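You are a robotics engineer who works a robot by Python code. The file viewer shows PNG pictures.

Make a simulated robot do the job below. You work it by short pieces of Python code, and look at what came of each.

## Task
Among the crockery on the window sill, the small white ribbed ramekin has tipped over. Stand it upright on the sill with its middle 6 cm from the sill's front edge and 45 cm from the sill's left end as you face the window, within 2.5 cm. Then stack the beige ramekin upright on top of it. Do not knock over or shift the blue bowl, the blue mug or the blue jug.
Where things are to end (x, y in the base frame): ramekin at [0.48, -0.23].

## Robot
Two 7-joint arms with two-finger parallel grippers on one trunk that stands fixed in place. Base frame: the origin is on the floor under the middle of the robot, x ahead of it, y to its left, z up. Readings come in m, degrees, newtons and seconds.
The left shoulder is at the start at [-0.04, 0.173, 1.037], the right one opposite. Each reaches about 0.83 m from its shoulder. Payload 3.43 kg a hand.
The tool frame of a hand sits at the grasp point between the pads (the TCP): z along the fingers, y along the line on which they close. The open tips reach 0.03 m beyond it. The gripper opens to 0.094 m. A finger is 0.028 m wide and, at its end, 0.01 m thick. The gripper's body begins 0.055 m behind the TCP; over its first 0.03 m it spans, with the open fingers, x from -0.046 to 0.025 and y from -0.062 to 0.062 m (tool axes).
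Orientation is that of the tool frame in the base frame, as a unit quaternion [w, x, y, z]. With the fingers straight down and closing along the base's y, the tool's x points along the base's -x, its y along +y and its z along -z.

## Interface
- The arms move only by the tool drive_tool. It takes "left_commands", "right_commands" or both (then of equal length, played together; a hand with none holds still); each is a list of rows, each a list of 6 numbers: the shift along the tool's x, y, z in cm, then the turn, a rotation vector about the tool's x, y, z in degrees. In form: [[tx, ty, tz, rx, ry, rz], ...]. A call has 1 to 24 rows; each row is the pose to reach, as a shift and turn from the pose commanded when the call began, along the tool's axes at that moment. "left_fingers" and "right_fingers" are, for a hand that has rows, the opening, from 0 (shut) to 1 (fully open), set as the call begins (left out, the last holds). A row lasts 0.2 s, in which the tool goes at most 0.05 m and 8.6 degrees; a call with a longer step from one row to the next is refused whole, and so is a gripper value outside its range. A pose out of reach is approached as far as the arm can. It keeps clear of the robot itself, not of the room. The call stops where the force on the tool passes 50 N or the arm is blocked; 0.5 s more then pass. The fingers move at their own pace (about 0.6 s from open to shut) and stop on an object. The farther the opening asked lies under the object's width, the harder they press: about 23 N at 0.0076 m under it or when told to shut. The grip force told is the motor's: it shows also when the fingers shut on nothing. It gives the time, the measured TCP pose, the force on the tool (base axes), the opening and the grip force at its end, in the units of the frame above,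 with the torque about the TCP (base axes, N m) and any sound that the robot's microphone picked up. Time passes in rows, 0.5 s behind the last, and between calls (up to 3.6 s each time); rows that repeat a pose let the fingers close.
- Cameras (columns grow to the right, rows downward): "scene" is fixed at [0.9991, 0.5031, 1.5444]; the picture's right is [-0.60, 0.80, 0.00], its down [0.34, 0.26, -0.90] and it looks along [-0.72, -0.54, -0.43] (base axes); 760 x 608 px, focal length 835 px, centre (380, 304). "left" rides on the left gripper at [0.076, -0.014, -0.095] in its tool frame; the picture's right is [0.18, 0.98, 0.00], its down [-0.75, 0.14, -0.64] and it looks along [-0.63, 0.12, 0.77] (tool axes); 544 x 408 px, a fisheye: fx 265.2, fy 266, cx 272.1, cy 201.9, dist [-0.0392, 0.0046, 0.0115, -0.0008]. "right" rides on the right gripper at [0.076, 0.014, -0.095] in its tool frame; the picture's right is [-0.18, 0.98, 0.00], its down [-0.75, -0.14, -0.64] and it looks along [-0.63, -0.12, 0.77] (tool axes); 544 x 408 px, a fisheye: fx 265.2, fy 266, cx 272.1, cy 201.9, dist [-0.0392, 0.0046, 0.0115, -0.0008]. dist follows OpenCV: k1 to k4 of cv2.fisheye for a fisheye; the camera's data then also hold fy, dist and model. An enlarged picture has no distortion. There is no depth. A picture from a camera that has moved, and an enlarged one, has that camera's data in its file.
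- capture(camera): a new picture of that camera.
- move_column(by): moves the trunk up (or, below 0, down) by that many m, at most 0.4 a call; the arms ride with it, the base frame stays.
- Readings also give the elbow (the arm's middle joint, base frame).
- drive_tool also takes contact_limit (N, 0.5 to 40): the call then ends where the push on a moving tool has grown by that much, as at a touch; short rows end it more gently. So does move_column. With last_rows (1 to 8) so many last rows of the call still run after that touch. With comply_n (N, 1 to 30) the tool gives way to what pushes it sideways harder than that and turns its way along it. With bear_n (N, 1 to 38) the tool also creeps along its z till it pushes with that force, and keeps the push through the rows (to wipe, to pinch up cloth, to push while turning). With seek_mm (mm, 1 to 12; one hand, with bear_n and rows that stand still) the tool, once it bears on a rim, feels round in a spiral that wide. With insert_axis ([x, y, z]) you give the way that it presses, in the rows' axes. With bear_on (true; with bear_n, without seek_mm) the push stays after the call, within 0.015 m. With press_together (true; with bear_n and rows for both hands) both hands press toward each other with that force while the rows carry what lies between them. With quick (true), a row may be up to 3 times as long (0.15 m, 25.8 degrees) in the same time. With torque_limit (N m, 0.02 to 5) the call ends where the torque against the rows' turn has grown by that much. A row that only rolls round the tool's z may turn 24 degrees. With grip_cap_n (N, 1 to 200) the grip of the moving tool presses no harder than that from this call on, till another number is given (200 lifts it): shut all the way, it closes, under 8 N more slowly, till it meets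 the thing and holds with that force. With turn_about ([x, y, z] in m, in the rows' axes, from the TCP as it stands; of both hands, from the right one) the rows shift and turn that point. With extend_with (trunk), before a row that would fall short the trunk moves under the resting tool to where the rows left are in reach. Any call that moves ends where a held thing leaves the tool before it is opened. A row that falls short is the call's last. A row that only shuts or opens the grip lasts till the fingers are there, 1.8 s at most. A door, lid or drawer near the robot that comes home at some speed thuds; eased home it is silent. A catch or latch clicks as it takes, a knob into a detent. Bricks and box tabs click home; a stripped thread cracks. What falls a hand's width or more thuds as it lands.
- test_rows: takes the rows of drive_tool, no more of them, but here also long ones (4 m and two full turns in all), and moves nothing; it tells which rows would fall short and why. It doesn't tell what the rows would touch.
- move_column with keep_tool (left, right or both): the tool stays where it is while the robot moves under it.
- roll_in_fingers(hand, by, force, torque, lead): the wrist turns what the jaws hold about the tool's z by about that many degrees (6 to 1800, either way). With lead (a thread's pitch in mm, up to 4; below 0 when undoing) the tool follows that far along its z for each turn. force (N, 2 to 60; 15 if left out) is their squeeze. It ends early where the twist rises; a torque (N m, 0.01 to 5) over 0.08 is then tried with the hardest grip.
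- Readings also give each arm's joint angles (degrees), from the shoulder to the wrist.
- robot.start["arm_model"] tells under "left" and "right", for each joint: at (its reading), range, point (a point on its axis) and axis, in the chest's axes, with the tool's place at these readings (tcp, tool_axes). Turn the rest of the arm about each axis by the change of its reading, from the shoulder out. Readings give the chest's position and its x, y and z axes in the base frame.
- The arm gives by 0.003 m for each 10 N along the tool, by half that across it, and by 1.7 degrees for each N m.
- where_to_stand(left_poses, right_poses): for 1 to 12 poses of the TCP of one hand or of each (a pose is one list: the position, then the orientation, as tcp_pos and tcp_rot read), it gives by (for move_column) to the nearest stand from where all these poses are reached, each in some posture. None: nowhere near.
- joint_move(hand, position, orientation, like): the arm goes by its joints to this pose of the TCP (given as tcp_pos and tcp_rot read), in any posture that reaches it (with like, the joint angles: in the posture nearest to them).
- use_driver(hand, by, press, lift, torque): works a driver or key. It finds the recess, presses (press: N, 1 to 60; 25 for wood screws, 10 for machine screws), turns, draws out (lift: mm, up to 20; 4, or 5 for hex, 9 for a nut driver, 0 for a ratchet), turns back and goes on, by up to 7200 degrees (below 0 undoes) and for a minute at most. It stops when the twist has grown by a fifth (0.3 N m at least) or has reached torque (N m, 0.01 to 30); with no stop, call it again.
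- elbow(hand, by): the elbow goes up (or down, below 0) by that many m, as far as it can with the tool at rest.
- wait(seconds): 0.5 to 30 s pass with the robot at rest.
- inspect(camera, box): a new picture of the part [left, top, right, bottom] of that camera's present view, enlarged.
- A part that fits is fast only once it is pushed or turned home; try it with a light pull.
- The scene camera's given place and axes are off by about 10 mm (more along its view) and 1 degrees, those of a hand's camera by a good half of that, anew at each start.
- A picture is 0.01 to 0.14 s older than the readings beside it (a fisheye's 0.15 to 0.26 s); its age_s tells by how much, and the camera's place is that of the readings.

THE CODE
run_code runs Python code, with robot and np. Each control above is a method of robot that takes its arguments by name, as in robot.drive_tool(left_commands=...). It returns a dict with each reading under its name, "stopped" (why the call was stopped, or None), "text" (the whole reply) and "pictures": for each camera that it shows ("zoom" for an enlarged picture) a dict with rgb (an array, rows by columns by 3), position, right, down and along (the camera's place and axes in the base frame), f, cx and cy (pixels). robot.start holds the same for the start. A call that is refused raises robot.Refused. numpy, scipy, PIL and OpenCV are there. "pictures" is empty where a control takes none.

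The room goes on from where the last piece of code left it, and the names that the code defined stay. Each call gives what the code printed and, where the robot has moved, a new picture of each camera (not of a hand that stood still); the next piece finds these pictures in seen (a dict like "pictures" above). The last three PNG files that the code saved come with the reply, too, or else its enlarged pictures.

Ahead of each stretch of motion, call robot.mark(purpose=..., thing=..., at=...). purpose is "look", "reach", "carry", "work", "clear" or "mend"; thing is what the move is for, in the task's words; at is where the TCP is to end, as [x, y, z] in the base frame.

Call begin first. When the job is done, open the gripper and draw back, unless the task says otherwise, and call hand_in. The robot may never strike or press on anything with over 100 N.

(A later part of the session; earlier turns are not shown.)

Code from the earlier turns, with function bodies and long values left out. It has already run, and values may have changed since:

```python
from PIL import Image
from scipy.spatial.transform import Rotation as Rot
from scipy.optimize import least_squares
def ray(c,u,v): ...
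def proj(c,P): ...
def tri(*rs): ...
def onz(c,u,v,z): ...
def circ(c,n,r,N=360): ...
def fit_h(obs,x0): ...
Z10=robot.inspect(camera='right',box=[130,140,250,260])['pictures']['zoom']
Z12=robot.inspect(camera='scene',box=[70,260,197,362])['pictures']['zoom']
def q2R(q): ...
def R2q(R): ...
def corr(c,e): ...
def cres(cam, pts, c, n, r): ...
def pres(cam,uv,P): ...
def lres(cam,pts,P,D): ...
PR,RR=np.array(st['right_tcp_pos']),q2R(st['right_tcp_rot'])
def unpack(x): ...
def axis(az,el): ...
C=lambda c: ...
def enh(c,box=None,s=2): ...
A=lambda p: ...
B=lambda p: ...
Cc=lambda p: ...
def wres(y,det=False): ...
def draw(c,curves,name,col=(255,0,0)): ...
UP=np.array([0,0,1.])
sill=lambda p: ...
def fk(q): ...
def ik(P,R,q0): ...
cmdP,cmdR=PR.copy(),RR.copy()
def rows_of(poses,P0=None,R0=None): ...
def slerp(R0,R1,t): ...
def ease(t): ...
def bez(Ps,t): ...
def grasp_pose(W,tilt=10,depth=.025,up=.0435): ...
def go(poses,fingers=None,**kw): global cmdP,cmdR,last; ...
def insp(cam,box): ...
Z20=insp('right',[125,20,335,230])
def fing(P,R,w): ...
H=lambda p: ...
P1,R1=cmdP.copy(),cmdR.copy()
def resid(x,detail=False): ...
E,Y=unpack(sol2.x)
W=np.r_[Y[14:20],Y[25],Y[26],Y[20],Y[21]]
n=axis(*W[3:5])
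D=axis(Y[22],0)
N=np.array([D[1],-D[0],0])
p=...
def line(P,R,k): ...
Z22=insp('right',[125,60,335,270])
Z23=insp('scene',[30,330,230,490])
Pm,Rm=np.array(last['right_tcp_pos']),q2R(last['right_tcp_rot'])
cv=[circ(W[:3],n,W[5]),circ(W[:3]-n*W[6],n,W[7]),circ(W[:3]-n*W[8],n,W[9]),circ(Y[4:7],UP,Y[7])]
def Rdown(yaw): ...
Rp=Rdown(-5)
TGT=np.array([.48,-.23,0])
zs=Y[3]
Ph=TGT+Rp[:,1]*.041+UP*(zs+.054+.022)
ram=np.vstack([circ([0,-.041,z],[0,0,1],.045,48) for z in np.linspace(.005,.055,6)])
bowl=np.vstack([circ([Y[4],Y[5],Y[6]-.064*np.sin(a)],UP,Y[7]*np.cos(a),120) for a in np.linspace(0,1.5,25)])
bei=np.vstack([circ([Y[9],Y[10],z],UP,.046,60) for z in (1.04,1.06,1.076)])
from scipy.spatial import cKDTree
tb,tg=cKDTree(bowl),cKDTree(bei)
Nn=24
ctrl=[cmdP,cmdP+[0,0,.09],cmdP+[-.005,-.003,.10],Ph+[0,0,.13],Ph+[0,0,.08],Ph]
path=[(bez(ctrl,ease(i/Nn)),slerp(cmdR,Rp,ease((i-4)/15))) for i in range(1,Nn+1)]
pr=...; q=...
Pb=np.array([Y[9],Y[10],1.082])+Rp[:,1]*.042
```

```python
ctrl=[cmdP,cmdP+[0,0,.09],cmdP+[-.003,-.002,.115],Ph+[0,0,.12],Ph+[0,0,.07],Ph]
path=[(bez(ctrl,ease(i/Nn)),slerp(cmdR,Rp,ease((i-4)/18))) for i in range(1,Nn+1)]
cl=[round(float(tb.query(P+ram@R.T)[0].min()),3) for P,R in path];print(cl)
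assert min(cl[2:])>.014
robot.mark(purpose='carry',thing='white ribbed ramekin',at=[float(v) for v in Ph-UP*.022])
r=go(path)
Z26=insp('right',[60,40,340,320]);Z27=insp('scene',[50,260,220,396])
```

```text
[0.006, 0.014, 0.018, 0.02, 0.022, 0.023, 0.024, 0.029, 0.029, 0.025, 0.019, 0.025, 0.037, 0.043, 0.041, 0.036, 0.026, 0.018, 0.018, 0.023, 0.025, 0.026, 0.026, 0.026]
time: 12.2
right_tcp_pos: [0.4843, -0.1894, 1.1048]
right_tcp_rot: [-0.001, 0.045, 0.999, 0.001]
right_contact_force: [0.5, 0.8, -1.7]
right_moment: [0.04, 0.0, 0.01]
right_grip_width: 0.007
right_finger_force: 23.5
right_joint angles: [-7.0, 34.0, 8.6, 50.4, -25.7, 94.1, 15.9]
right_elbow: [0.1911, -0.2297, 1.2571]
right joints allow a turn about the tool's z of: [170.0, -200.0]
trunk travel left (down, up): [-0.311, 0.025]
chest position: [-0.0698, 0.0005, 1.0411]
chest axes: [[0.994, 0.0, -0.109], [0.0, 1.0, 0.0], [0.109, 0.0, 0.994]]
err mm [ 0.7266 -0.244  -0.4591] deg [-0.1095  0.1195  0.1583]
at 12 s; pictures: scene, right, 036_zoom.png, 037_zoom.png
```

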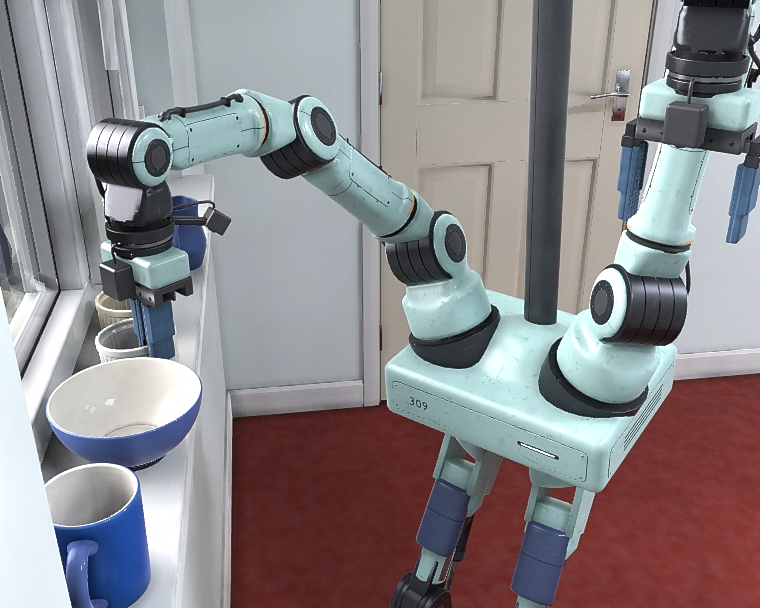

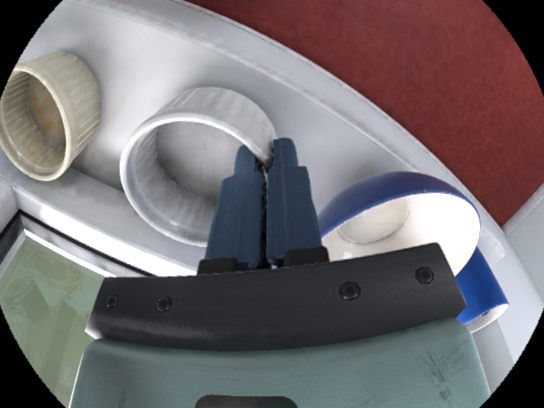

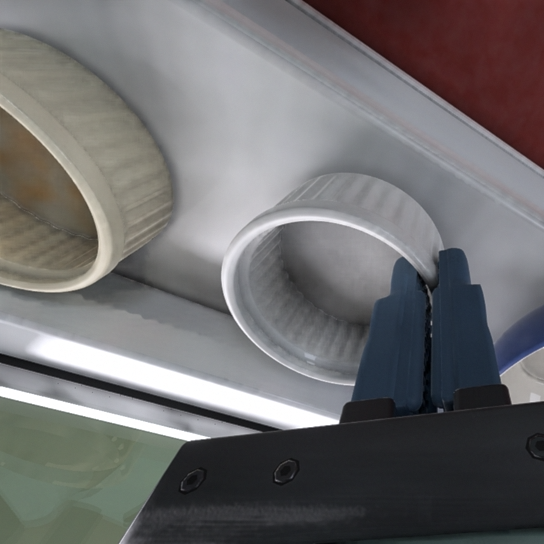

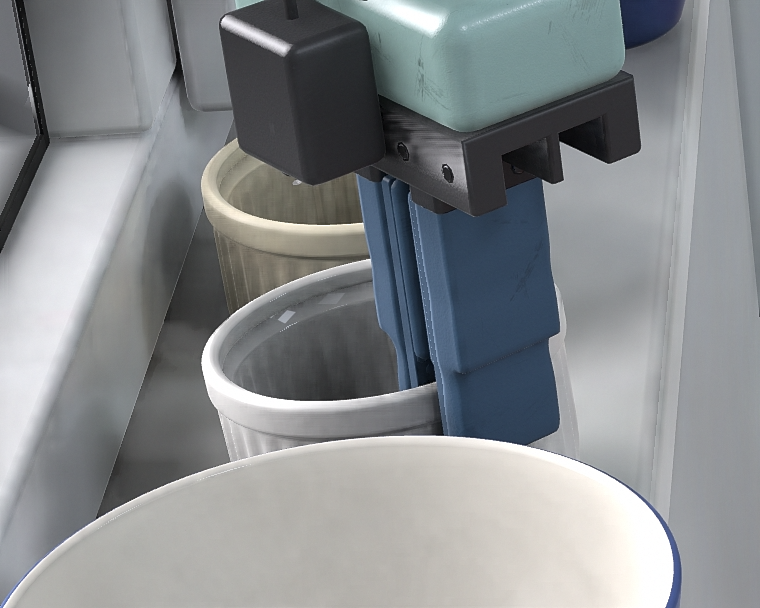

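```python
Z28=insp('right',[110,75,290,255]);Z29=insp('right',[0,45,120,190])
P2,R2=np.array(last['right_tcp_pos']),q2R(last['right_tcp_rot']);P2c,R2c=cmdP.copy(),cmdR.copy()
Image.fromarray(enh(Z28,None,2)).save('a.png');Image.fromarray(enh(Z29,None,2)).save('b.png');Image.fromarray(enh(Z27,[180,230,600,480],2.5)).save('c.png')
```

```text
at 12 s; pictures: a.png, b.png, c.png
```

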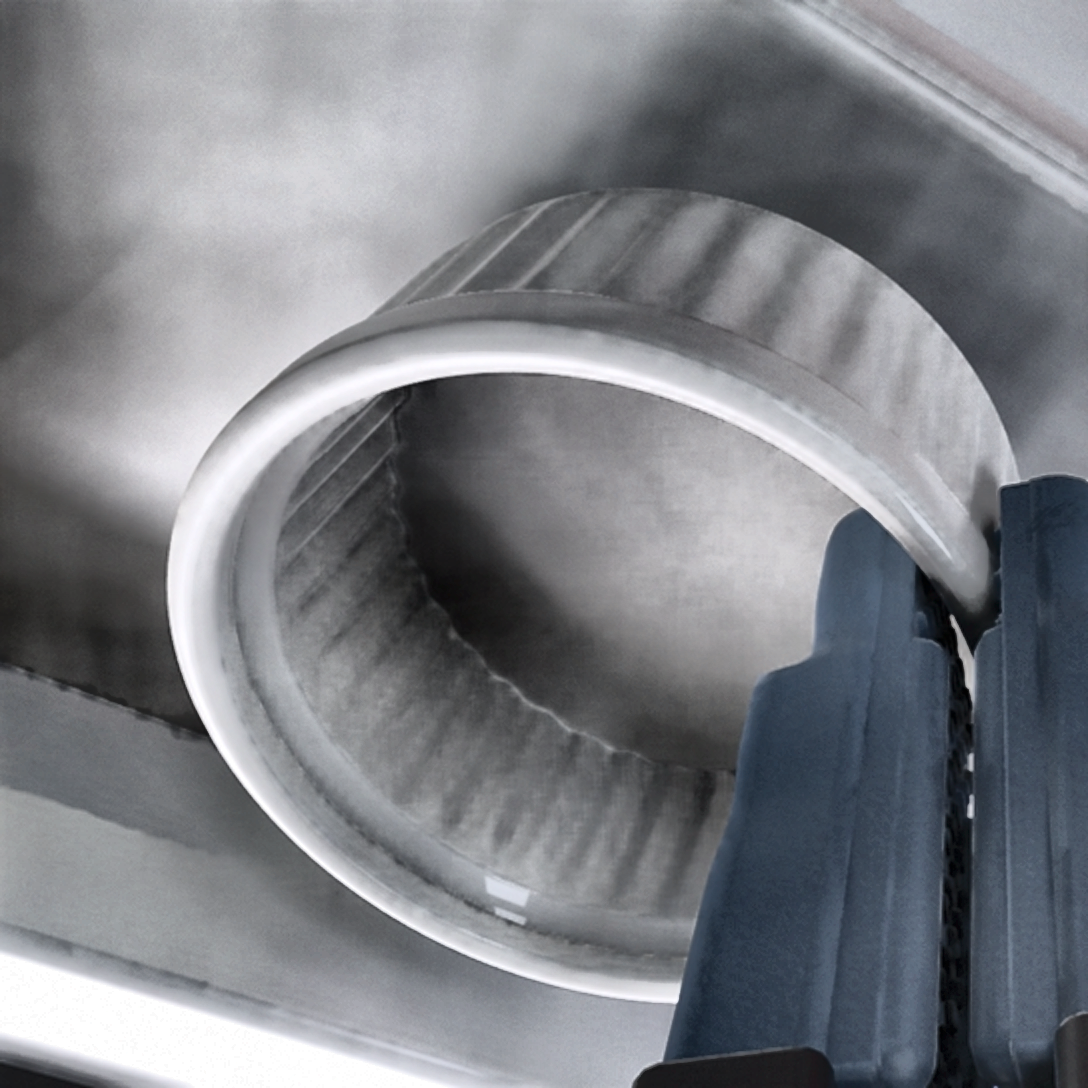

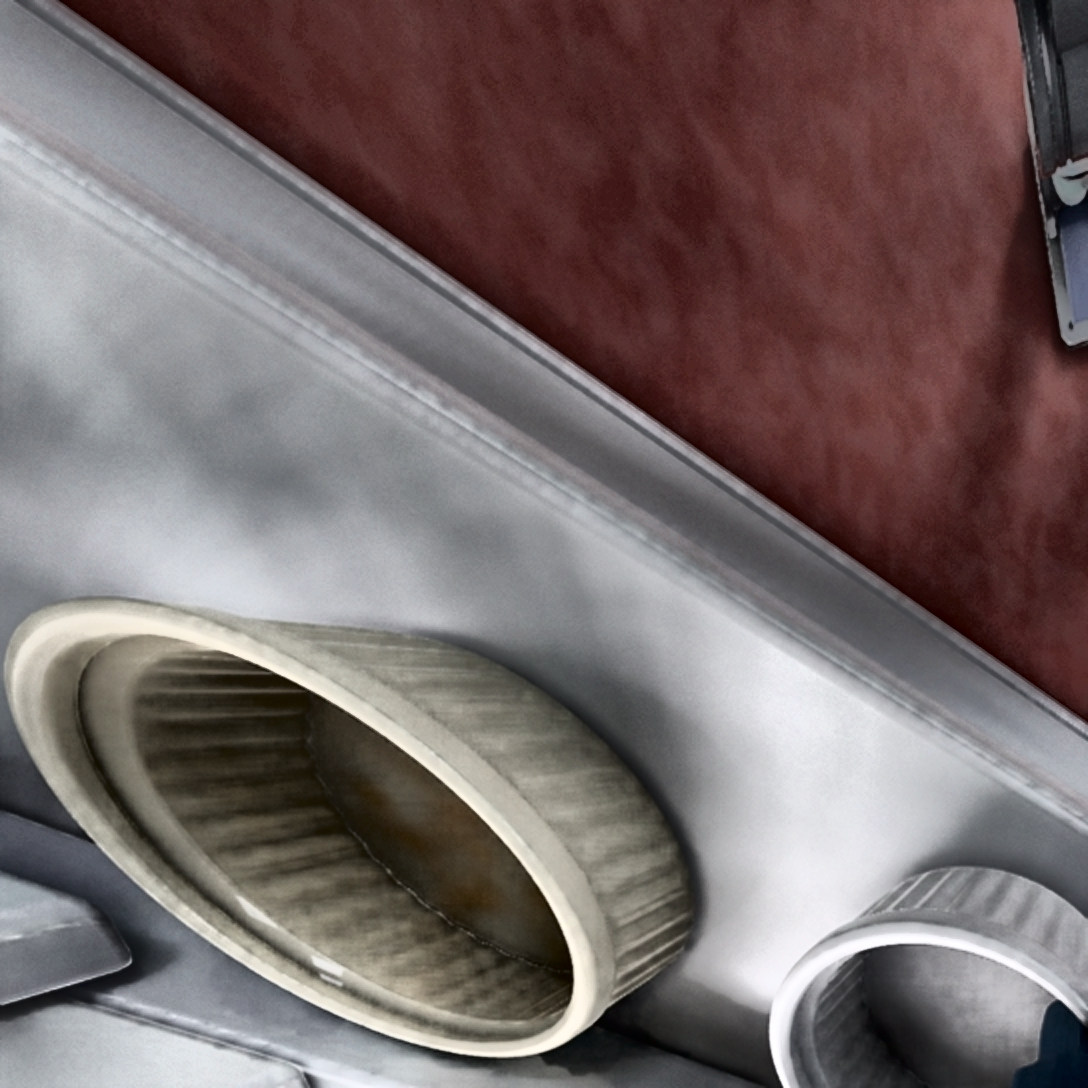

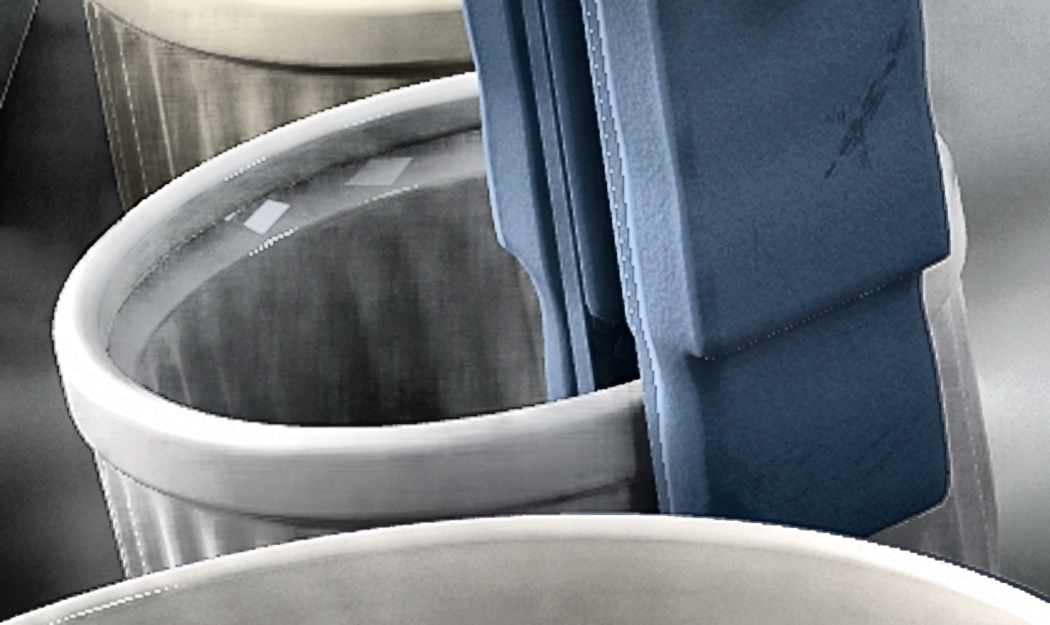

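```python
def tres(cam,pts,c,n,R,rho,sign):
    # outline of a torus: signed gap between ray and the torus' centre circle, less rho (mm)
    Q=circ(c,n,R,1440);out=[];sg=np.sign(cres(cam,pts,c,n,R))
    for p,s_ in zip(pts,sg):
        o,d=ray(cam,*p);dd=np.sum(np.cross(Q-o,d)**2,axis=1);i=dd.argmin()
        a,b,c_=dd[i-1],dd[i],dd[(i+1)%1440];m=b-(a-c_)**2/(8*(a-2*b+c_)+1e-30)
        out.append((s_*np.sqrt(max(m,0))-sign*rho)*1000)
    return np.array(out)
K=lambda p:[(180+u/2.5,230+v/2.5) for u,v in p]
wh=dict(out=[(Z28,H([(205,452),(175,525),(167,595),(185,685),(235,780),(320,868),(430,938),(550,984),(660,1002)])),(Z27,K([(52,330),(75,268),(140,205),(240,146),(350,102),(465,73),(950,160)]))],
 inn=[(Z28,H([(350,405),(420,381),(500,372),(600,380),(700,410),(790,456),(860,508)])),(Z27,K([(150,393),(230,418),(330,427),(440,420),(540,404),(630,382)]))],
 base=[(Z28,H([(560,196),(640,187),(730,199),(820,234),(900,287),(965,360),(1005,435)]))])
be=dict(out=[(Z29,H([(100,597),(40,610),(4,672),(25,755),(90,840),(190,925),(300,993),(410,1040),(510,1057),(570,1042)])),
   (Z12,[(150,248),(175,200),(250,158),(330,137),(410,131),(490,139),(555,163)]),(Z10,[(487,290),(470,331),(430,355),(385,360),(340,350),(308,332)])],
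 inn=[(Z29,H([(150,634),(230,651),(320,697),(420,763),(500,833),(550,900),(571,970)])),(Z12,[(200,279),(250,295),(320,300),(400,291),(470,273),(530,243)]),(Z10,[(330,211),(370,206),(420,218),(460,248)])],
 base=[(Z29,H([(460,645),(540,690),(620,765),(675,845),(692,905)])),(Z12,[(205,452),(250,479),(340,492),(430,484),(510,460),(570,422),(590,385)]),(Z10,[(345,151),(385,143),(430,153),(465,176)])])
def rres(o,c,n,sh,CC=None):
    CC=CC or C;Rm,rho,Rb,h=sh;n=np.array(n,float)/np.linalg.norm(n);c=np.array(c)
    return np.concatenate([tres(CC(k),p,c,n,Rm,rho,1) for k,p in o.get('out',[])]+[tres(CC(k),p,c,n,Rm,rho,-1) for k,p in o.get('inn',[])]+[tres(CC(k),p,c-n*h,n,Rb,.003,1) for k,p in o.get('base',[])])
s=least_squares(lambda x:rres(wh,x[:3],[x[3],x[4],1],x[5:]),[.48,-.23,1.096,0,0,.042,.0025,.04,.043],x_scale=.01,loss='soft_l1');XW=s.x
print('white',XW,np.degrees(XW[3:5]),np.round(s.fun,1))
s=least_squares(lambda x:rres(be,x[:3],UP,x[3:]),[.4,-.34,1.074,.043,.0025,.04,.043],x_scale=.01,loss='soft_l1');XB=s.x
print('beige',XB,np.round(s.fun,1))
print('sash',(p:=tri(ray(C(Z12),218,140),ray(C(Z29),65,480))),sill(p[0]))
```

```text
white [ 0.4795 -0.23    1.09    0.0113 -0.0693  0.043   0.0018  0.0402  0.0437] [ 0.6486 -3.9725] [ 0.1 -0.2 -0.2 -0.2 -0.1 -0.1 -0.3 -0.4 -0.6  0.8  0.5  0.2  0.2  0.3
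  0.2 -0.2 -0.4 -0.1  0.   0.3  0.3  0.3  0.2  0.   0.  -0.  -0.2 -0.3
 -0.3  0.1  0.1  0.  -0.   0.  -0.1 -0.1]
beige [ 0.4004 -0.3392  1.0748  0.043   0.0021  0.0399  0.0414] [ 0.6  0.2 -0.2  0.1 -0.  -0.5 -0.9 -0.9 -0.5 -0.   0.5  0.6  0.4  0.3
 -0.2 -0.7 -0.7 -0.1 -0.2  0.   0.3  0.5  0.5  0.5  1.   0.4  0.5  1.
  0.7 -0.6 -0.2 -0.2 -0.3 -0.5 -0.5 -0.6 -0.3 -0.3 -0.3 -0.4  1.5  1.
 -0.1 -0.   0.1  0.3  0.2 -0.1  0.   0.1  0.1 -0.5 -0.5 -0.2 -0.5 -0.7]
sash (array([ 0.399 , -0.3928,  1.0815]), [0.002, 0.002]) [0.0044 0.5599]
at 12 s; pictures: none, as the robot has not moved
```

```python
def level(c,nv,target):
    nv=np.array(nv,float);nv/=np.linalg.norm(nv);ax=np.cross(nv,UP)
    dR=Rot.from_rotvec(ax/np.linalg.norm(ax)*np.arccos(nv[2])).as_matrix()
    return np.array(target)+dR@(cmdP-c),dR@cmdR
Pw,Rw=level(XW[:3],[XW[3],XW[4],1],[.48,-.23,zs+.0462])
path=line(Pw+UP*.005,Rw,4)+[(Pw+UP*d,Rw) for d in (.0035,.002,.001,0,-.001,-.002,-.003,-.004)]
robot.mark(purpose='carry',thing='white ribbed ramekin',at=[float(v) for v in Pw])
print(Pw);r=go(path,contact_limit=3)
Z30=insp('right',[110,75,290,255]);Z31=insp('scene',[60,0,220,128])
```

```text
[ 0.4839 -0.1882  1.0879]
time: 15.3
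right_tcp_pos: [0.4848, -0.1883, 1.0875]
right_tcp_rot: [0.007, 0.045, 0.998, -0.035]
right_contact_force: [0.6, 0.4, -1.3]
right_moment: [0.1, -0.06, 0.02]
right_grip_width: 0.007
right_finger_force: 22.7
right_joint angles: [-8.4, 33.2, 7.1, 55.9, -28.9, 90.0, 18.2]
right_elbow: [0.1882, -0.2272, 1.2605]
right joints allow a turn about the tool's z of: [160.0, -200.0]
trunk travel left (down, up): [-0.311, 0.025]
chest position: [-0.0698, 0.0004, 1.041]
chest axes: [[0.994, 0.0, -0.1091], [0.0, 1.0, 0.0001], [0.1091, -0.0001, 0.994]]
stopped in row 12 (right hand): the force on the tool changed by as much as was asked; the commanded pose now lies on the row's line, as far along as the tool got
err mm [ 0.8798 -0.0588  3.6223] deg [0.0811 0.0194 0.1621]
at 15 s; pictures: scene, right, 042_zoom.png, 043_zoom.png
```

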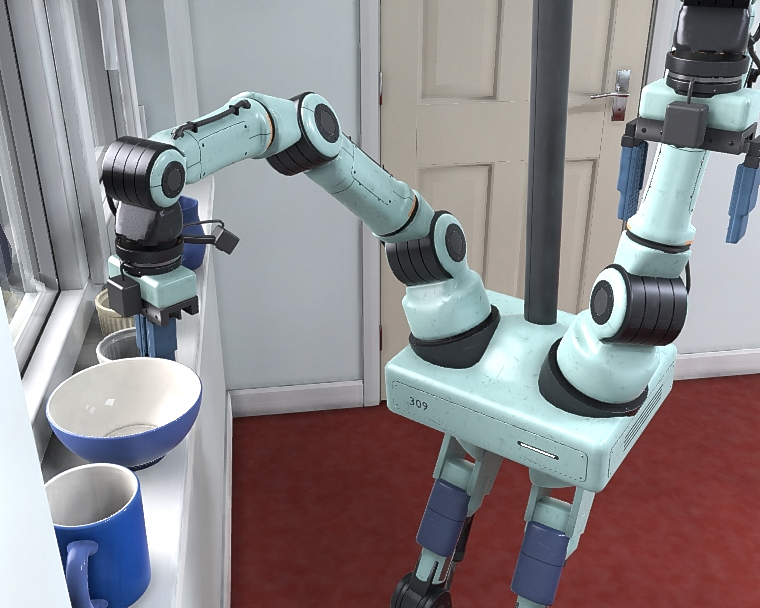

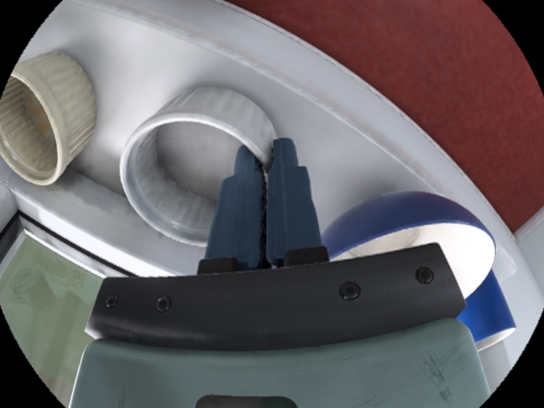

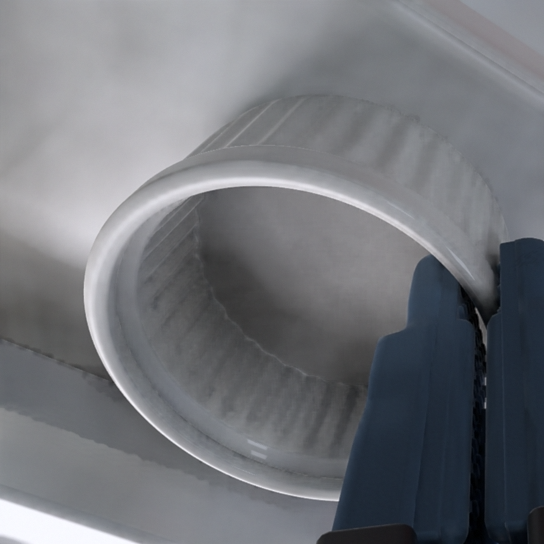

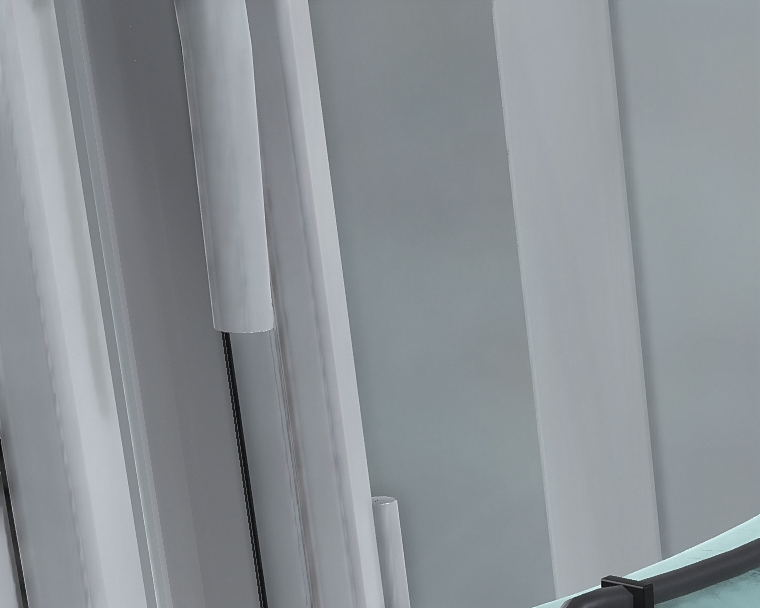

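```python
cmdP=np.array([Pw[0],Pw[1],1.0877]);cmdR=Rw.copy()
for s_ in (-.01,-.03,-.05):
    o,d=ray(C(Z31),273,328);p=o+d*(s_-o@D)/(d@D);print('handle',sill(p),p[2])
Rb=Rdown(-5)@Rot.from_euler('x',3.0,degrees=True).as_matrix();print(Rb[:,2],Rw[:,2])
Pb=XB[:3]+Rdown(-5)[:,1]*.0415+UP*.002-Rb[:,2]*.006
Pb_pre=Pb-Rb[:,2]*.04
Nn=16
ctrl=[cmdP,cmdP-cmdR[:,2]*.06,cmdP-cmdR[:,2]*.065,Pb_pre+UP*.025,Pb_pre]
path=[(cmdP,cmdR)]+[(bez(ctrl,ease(i/Nn)),slerp(cmdR,Rb,i/Nn)) for i in range(1,Nn+1)]
q=np.array(last['right_joint angles'])
wrim=cKDTree(circ([.48,-.23,1.076],UP,.043))
fp=np.array([[x,sy*y,z] for x in(-.014,0,.014) for sy in(-1,1) for y in(.012,.022) for z in(.03,.02,.01)])
for P,R in path+[(Pb,Rb)]:
    q,e=ik(P,R,q);pts=fk(q)[2];print(np.round(q),round(e,1),P,'wr',sill(pts[5]),round(pts[5][2],3),'rim',round(wrim.query(P+fp@R.T)[0].min(),4))
print(robot.test_rows(right_commands=rows_of(path+[(Pb,Rb)]))['text'])
```

```text
handle [-0.01    0.5094] 1.3536521580177867
handle [-0.03    0.5123] 1.3501022322642924
handle [-0.05    0.5152] 1.3465523065107985
[-0.0046 -0.0521 -0.9986] [ 0.0113 -0.0692 -0.9975]
[ -8.  33.   7.  56. -29.  90.  18.] 0.0 [ 0.4839 -0.1882  1.0877] wr [0.2174 0.4637] 1.292 rim 0.0103
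[ -9.  33.   7.  55. -29.  91.  18.] 0.0 [ 0.4838 -0.1878  1.0944] wr [0.2177 0.4636] 1.299 rim 0.0103
[ -9.  34.   7.  53. -29.  93.  17.] 0.0 [ 0.4836 -0.1873  1.1032] wr [0.2179 0.4634] 1.308 rim 0.0104
[-10.  34.   7.  50. -29.  95.  17.] 0.0 [ 0.4831 -0.1873  1.1129] wr [0.2175 0.4633] 1.317 rim 0.0116
[-10.  34.   7.  48. -29.  97.  16.] 0.0 [ 0.4817 -0.1884  1.1223] wr [0.2157 0.4634] 1.327 rim 0.0179
[-10.  34.   7.  47. -29.  98.  16.] 0.0 [ 0.479  -0.1916  1.1306] wr [0.2115 0.464 ] 1.335 rim 0.0245
[-10.  33.   7.  47. -29.  99.  15.] 0.0 [ 0.4743 -0.1975  1.1372] wr [0.204  0.4652] 1.342 rim 0.0305
[ -9.  31.   7.  49. -29.  99.  14.] 0.0 [ 0.4675 -0.2067  1.1417] wr [0.1927 0.4672] 1.346 rim 0.0345
[ -8.  28.   7.  52. -28.  98.  14.] 0.0 [ 0.4586 -0.219   1.1442] wr [0.1777 0.4699] 1.349 rim 0.037
[ -6.  25.   7.  56. -27.  96.  13.] 0.0 [ 0.4481 -0.2337  1.1447] wr [0.1599 0.4731] 1.349 rim 0.0376
[ -4.  22.   7.  60. -27.  95.  11.] 0.0 [ 0.4369 -0.2493  1.1436] wr [0.1409 0.4766] 1.348 rim 0.0364
[ -2.  20.   6.  64. -26.  93.  10.] 0.0 [ 0.4263 -0.2643  1.141 ] wr [0.1227 0.48  ] 1.346 rim 0.034
[ -0.  17.   6.  67. -25.  92.   8.] 0.0 [ 0.4172 -0.2771  1.1375] wr [0.1073 0.4829] 1.342 rim 0.0326
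[  1.  16.   5.  69. -25.  90.   7.] 0.0 [ 0.4105 -0.2866  1.1335] wr [0.0959 0.4851] 1.338 rim 0.0347
[  2.  15.   5.  71. -25.  89.   7.] 0.0 [ 0.4064 -0.2923  1.1293] wr [0.0889 0.4866] 1.334 rim 0.0367
[  2.  15.   5.  72. -25.  88.   6.] 0.0 [ 0.4046 -0.2949  1.1256] wr [0.0858 0.4875] 1.33 rim 0.0371
[  2.  15.   5.  72. -24.  88.   6.] 0.0 [ 0.4042 -0.2955  1.1228] wr [0.0851 0.4879] 1.327 rim 0.0364
[  4.  15.   4.  79. -24.  80.   7.] 0.0 [ 0.404  -0.2975  1.0828] wr [0.0835 0.4892] 1.287 rim 0.0339
every row is in reach
at 15 s; pictures: scene
```

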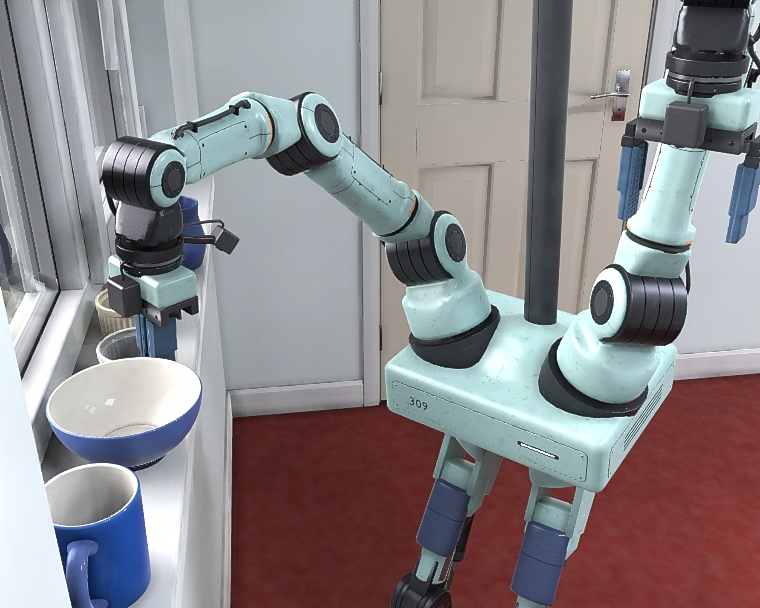

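```python
Pup=cmdP-cmdR[:,2]*.036
robot.mark(purpose='clear',thing='white ribbed ramekin',at=[float(v) for v in Pup])
r=go([(cmdP,cmdR)]+line(Pup,cmdR,3),fingers=0.26)
robot.mark(purpose='reach',thing='beige ramekin',at=[float(v) for v in Pb])
Nn=9;ctrl=[cmdP,cmdP+[-.01,-.015,.012],Pb_pre+[.005,.008,.016],Pb_pre]
r=go([(bez(ctrl,ease(i/Nn)),slerp(cmdR,Rb,i/Nn)) for i in range(1,Nn+1)])
Z32=insp('right',[120,40,300,220]);Z33=insp('scene',[60,265,210,385])
cv=[circ(XB[:3],UP,.045),circ(XB[:3],UP,.041),circ([.48,-.23,1.0755],UP,.045)]+fing(cmdP,cmdR,.025)
draw(Z32,cv,'a.png');draw(Z33,cv,'b.png')
```

```text
time: 17.0
right_tcp_pos: [0.4838, -0.1859, 1.1228]
right_tcp_rot: [0.008, 0.045, 0.998, -0.035]
right_contact_force: [-1.0, -0.7, 1.2]
right_moment: [0.01, -0.03, 0.0]
right_grip_width: 0.0246
right_finger_force: 0.1
right_joint angles: [-10.6, 34.5, 7.0, 47.7, -29.3, 97.0, 16.7]
right_elbow: [0.1905, -0.2162, 1.2598]
right joints allow a turn about the tool's z of: [160.0, -200.0]
trunk travel left (down, up): [-0.311, 0.025]
chest position: [-0.0699, 0.0005, 1.041]
chest axes: [[0.9941, 0.0, -0.1089], [0.0, 1.0, 0.0], [0.1089, 0.0, 0.9941]]
err mm [ 0.2863 -0.1486 -0.8115] deg [ 0.0761 -0.0951  0.166 ]
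time: 19.1
right_tcp_pos: [0.4035, -0.2972, 1.1207]
right_tcp_rot: [0.0, 0.045, 0.999, -0.025]
right_contact_force: [0.2, 0.8, 0.1]
right_moment: [-0.03, 0.0, 0.0]
right_grip_width: 0.0246
right_finger_force: 0.2
right_joint angles: [2.3, 14.6, 4.6, 72.4, -24.1, 87.5, 6.2]
right_elbow: [0.1048, -0.2801, 1.308]
right joints allow a turn about the tool's z of: [170.0, -180.0]
trunk travel left (down, up): [-0.311, 0.025]
chest position: [-0.0698, 0.0004, 1.0411]
chest axes: [[0.994, 0.0, -0.109], [0.0, 1.0, 0.0001], [0.109, -0.0001, 0.994]]
err mm [-0.7202 -1.7497 -2.0539] deg [-0.1386 -0.1207  0.1615]
at 19 s; pictures: scene, right, a.png, b.png
```

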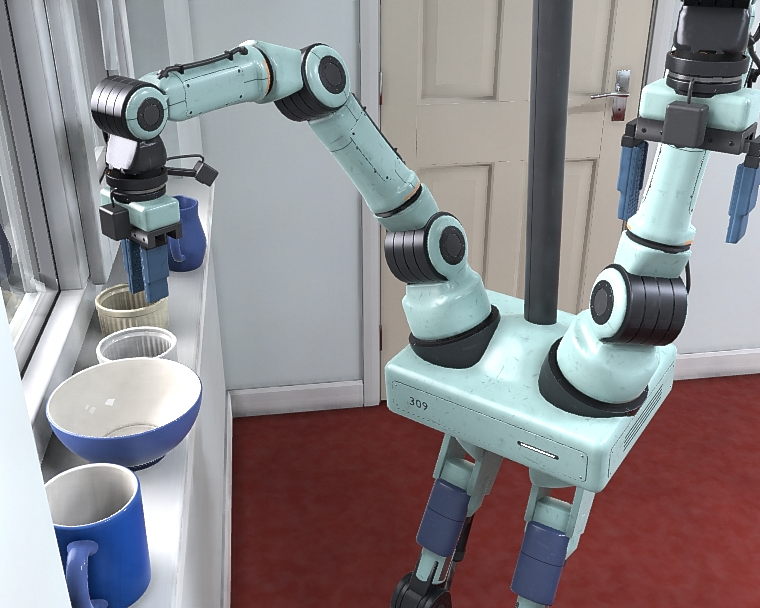

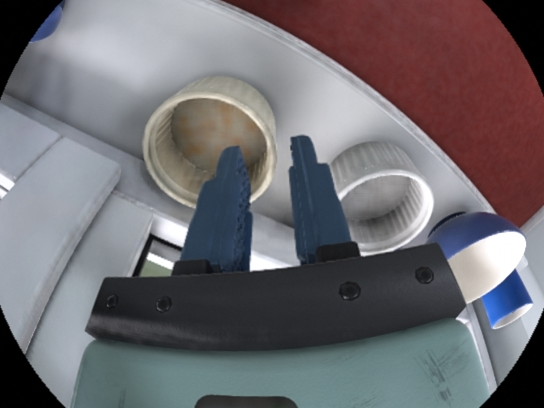

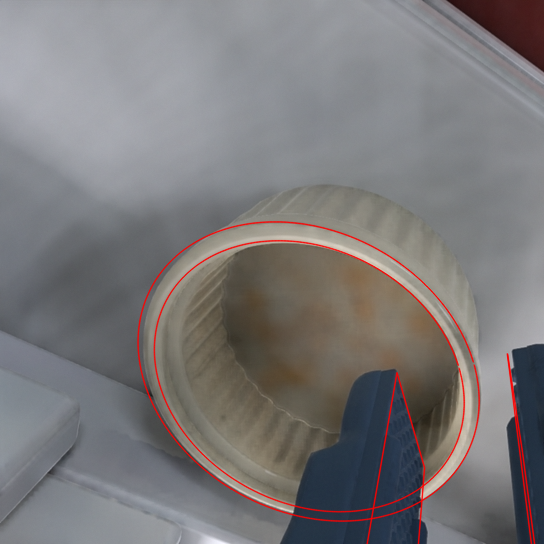

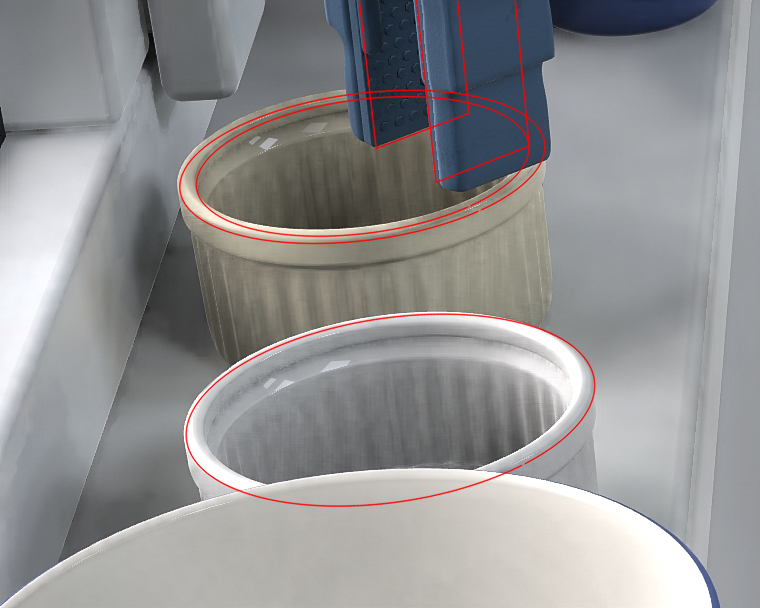

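```python
Z34=insp('right',[315,130,445,260]);Z35=insp('scene',[75,290,202,392])
P3c,R3c=cmdP.copy(),cmdR.copy()
r=go(line(Pb,Rb,6),contact_limit=4)
if not r['stopped']: r=go([(cmdP,cmdR)],fingers=0)
Z36=insp('right',[110,75,290,255])
Image.fromarray(enh(Z34,None,2)).save('a.png');Image.fromarray(enh(Z35,None,1.5)).save('b.png');Image.fromarray(Z36['rgb']).save('c.png')
```

```text
time: 21.2
right_tcp_pos: [0.404, -0.2998, 1.0828]
right_tcp_rot: [0.0, 0.045, 0.999, -0.025]
right_contact_force: [0.0, -0.3, 0.6]
right_moment: [0.0, 0.04, 0.01]
right_grip_width: 0.0246
right_finger_force: 0.1
right_joint angles: [3.8, 14.7, 3.7, 79.3, -24.1, 80.2, 6.8]
right_elbow: [0.105, -0.2847, 1.3096]
right joints allow a turn about the tool's z of: [170.0, -180.0]
trunk travel left (down, up): [-0.311, 0.025]
chest position: [-0.0699, 0.0005, 1.041]
chest axes: [[0.9941, 0.0, -0.1089], [0.0, 1.0, 0.0], [0.1089, 0.0, 0.9941]]
err mm [-0.0377 -2.2643 -0.0087] deg [-0.1386 -0.1207  0.1615]
time: 21.8
right_tcp_pos: [0.4041, -0.2998, 1.0828]
right_tcp_rot: [0.0, 0.044, 0.999, -0.025]
right_contact_force: [0.2, -0.2, -0.3]
right_mean force: [0.01, 0.08, 0.31]
right_moment: [-0.05, 0.04, 0.0]
right_grip_width: 0.0073
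right_finger_force: 23.2
right_joint angles: [3.8, 14.7, 3.7, 79.2, -24.1, 80.3, 6.9]
right_elbow: [0.1053, -0.282, 1.3044]
right joints allow a turn about the tool's z of: [170.0, -180.0]
trunk travel left (down, up): [-0.311, 0.025]
chest position: [-0.0698, 0.0005, 1.0411]
chest axes: [[0.994, 0.0, -0.109], [0.0, 1.0, 0.0], [0.109, 0.0, 0.994]]
err mm [ 0.0623 -2.2643 -0.0087] deg [-0.1384 -0.1237  0.0471]
at 22 s; pictures: scene, right, a.png, b.png, c.png
```

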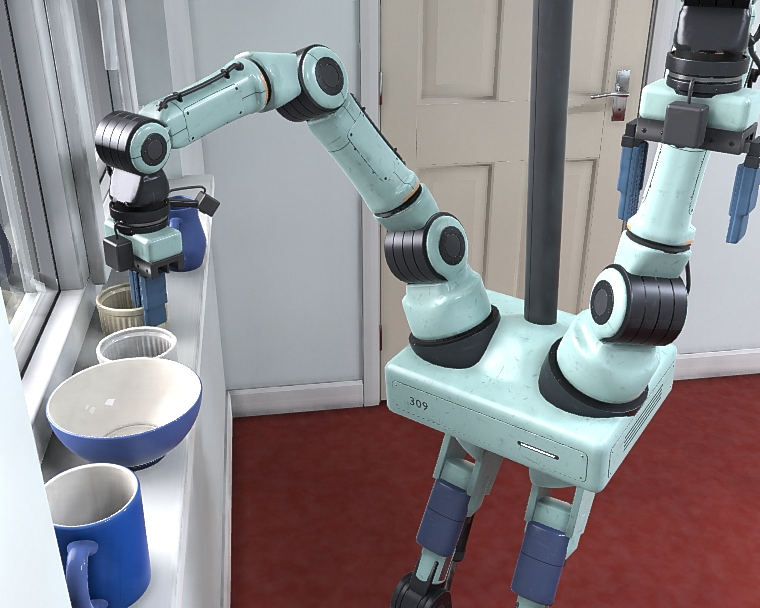

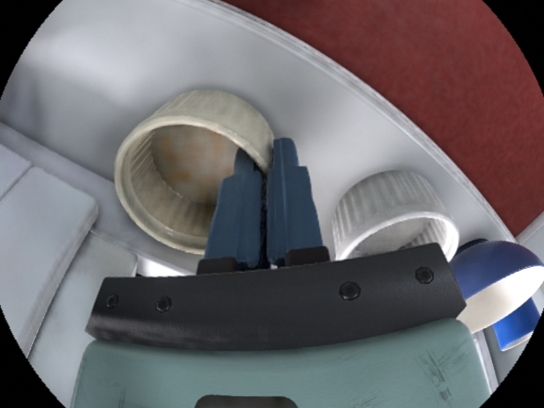

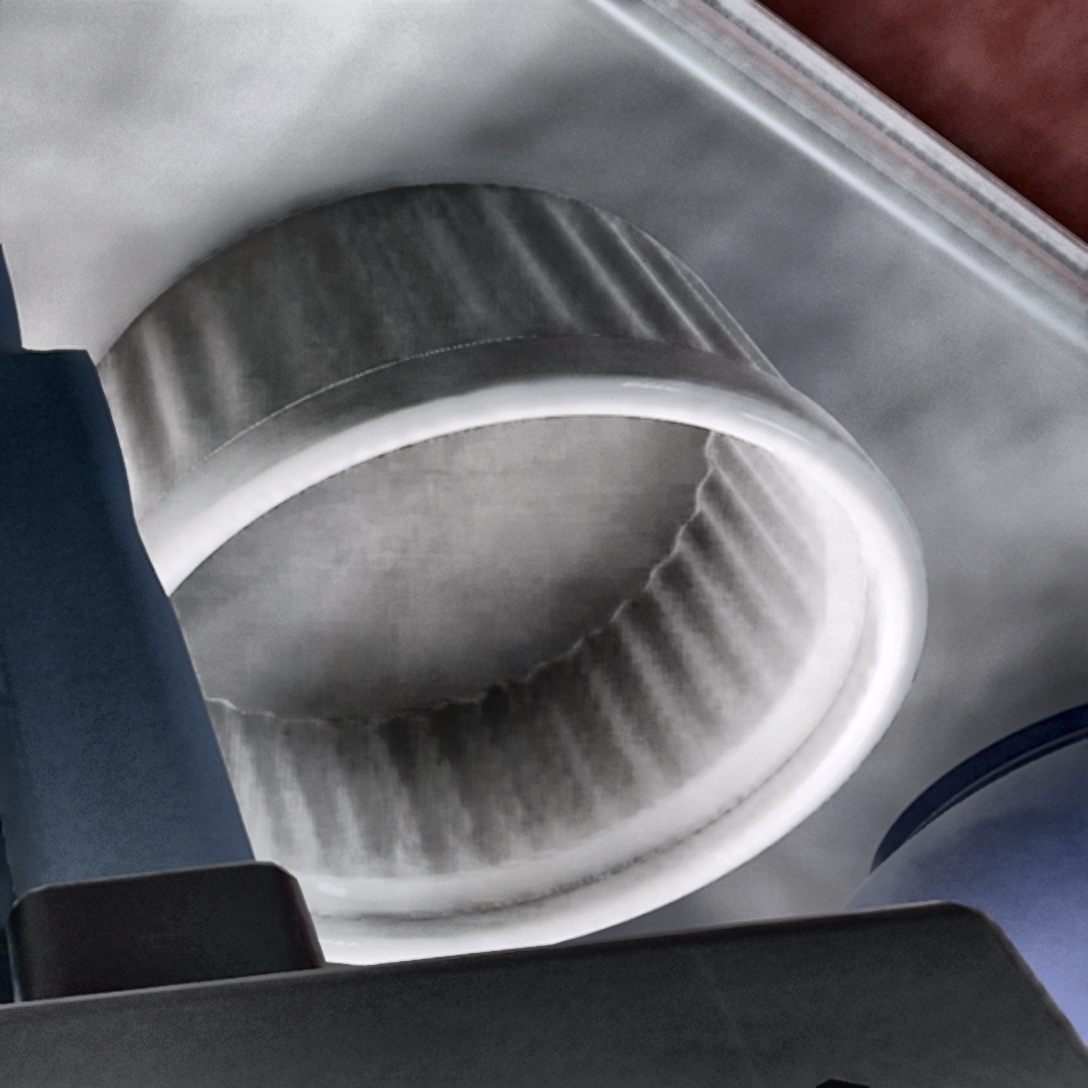

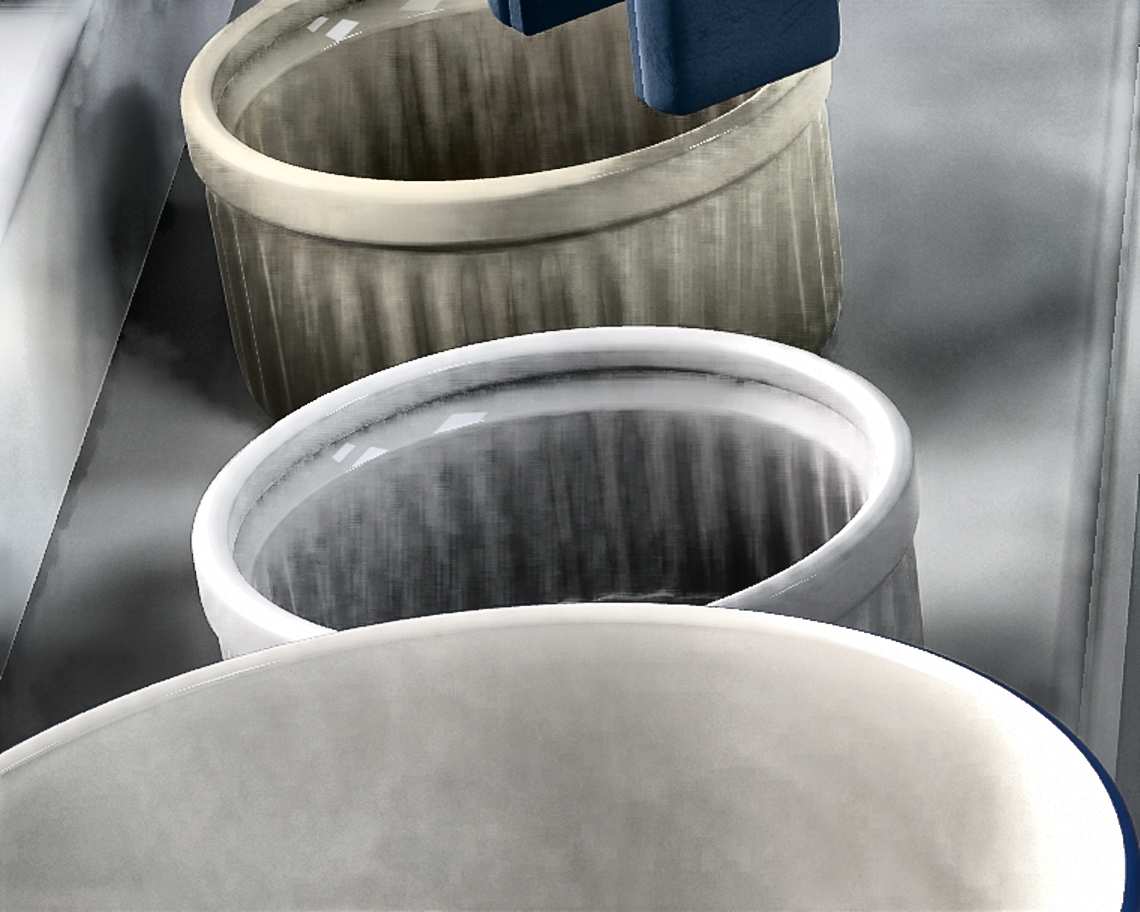

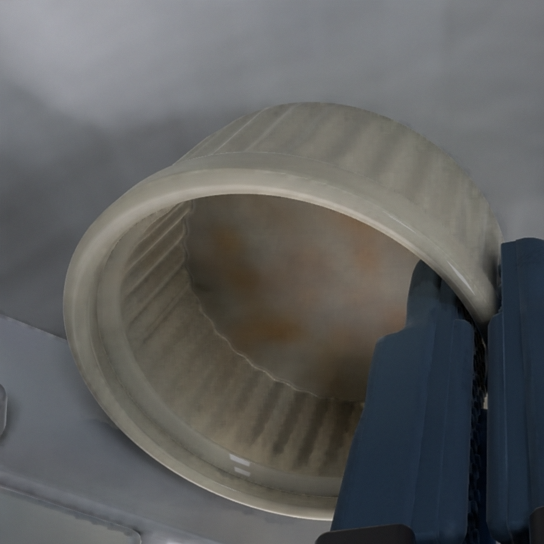

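```python
wh2=dict(out=[(Z34,H([(905,510),(927,595),(912,690),(860,768),(780,838),(680,896),(570,938)])),(Z35,Cc([(192,545),(215,478),(280,420),(380,372),(500,338),(630,326),(750,335),(840,364),(895,405)]))],
 inn=[(Z34,H([(180,585),(260,520),(360,463),(470,428),(590,414),(700,427)])),(Z35,Cc([(270,600),(320,626),(730,597),(800,562),(850,520)]))],
 base=[(Z34,H([(130,325),(210,258),(320,205),(440,183),(550,194),(630,224)]))])
SH=[.043,.002,.040,.0432]
s=least_squares(lambda x:rres(wh2,x,UP,SH),[.48,-.23,1.075],x_scale=.01,loss='soft_l1');CW=s.x;print(CW,np.round(s.fun,1))
Ph=cmdP+np.r_[CW[:2]-XB[:2],0]+UP*.059
Nn=15;ctrl=[cmdP,cmdP+UP*.05-N*.008,cmdP+UP*.08-N*.02+D*.01,Ph+UP*.02-D*.01,Ph]
path=[(bez(ctrl,ease(i/Nn)),cmdR.copy()) for i in range(1,Nn+1)]
ok=True
for P,R in path:
    c=XB[:3]+P-cmdP;gap=np.linalg.norm(c[:2]-CW[:2])-.09;dz=c[2]-.046-1.0775;print(sill(c),round(gap,3),round(dz,3));ok&=(gap>.012 or dz>.009)
assert ok
robot.mark(purpose='carry',thing='beige ramekin',at=[float(v) for v in Ph-UP*.012])
r=go(path)
Z37=insp('right',[105,50,305,260]);Z38=insp('scene',[62,255,212,375])
Image.fromarray(enh(Z37,None,2)).save('a.png');Image.fromarray(enh(Z38,None,1.5)).save('b.png')
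```

```text
[ 0.48   -0.2306  1.0749] [ 0.4  0.   0.1 -0.4 -1.1 -1.5 -1.5  0.2  0.3  0.2 -0.   0.1 -0.1 -0.1
 -0.1  0.1 -0.6 -0.6 -0.1  0.1  0.3  0.3 -0.6 -0.2 -0.1 -0.1 -0.4 -0.8
 -0.6 -0.3 -0.2 -0.2  0.1]
[0.0433 0.5219] 0.044 -0.042
[0.0437 0.5203] 0.044 -0.034
[0.0452 0.5183] 0.042 -0.024
[0.0486 0.5158] 0.038 -0.013
[0.0547 0.5132] 0.032 -0.002
[0.0645 0.5105] 0.022 0.007
[0.078  0.5081] 0.008 0.014
[0.0947 0.5061] -0.008 0.02
[0.1132 0.5046] -0.027 0.022
[0.1317 0.5036] -0.045 0.023
[0.1482 0.503 ] -0.062 0.022
[0.1611 0.5027] -0.075 0.019
[0.1698 0.5025] -0.083 0.016
[0.1744 0.5025] -0.088 0.013
[0.1763 0.5025] -0.09 0.01
time: 25.2
right_tcp_pos: [0.4843, -0.1913, 1.1403]
right_tcp_rot: [0.0, 0.044, 0.999, -0.023]
right_contact_force: [1.1, 0.4, -1.4]
right_moment: [0.11, 0.0, -0.01]
right_grip_width: 0.0073
right_finger_force: 22.8
right_joint angles: [-11.1, 37.0, 6.4, 38.8, -28.2, 103.0, 13.6]
right_elbow: [0.2043, -0.2108, 1.2511]
right joints allow a turn about the tool's z of: [170.0, -190.0]
trunk travel left (down, up): [-0.311, 0.025]
chest position: [-0.0698, 0.0005, 1.041]
chest axes: [[0.994, 0.0, -0.109], [0.0, 1.0, 0.0], [0.109, 0.0, 0.994]]
err mm [ 0.6397 -2.3492 -1.5087] deg [-0.3673 -0.1138  0.0468]
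at 25 s; pictures: scene, right, a.png, b.png
```

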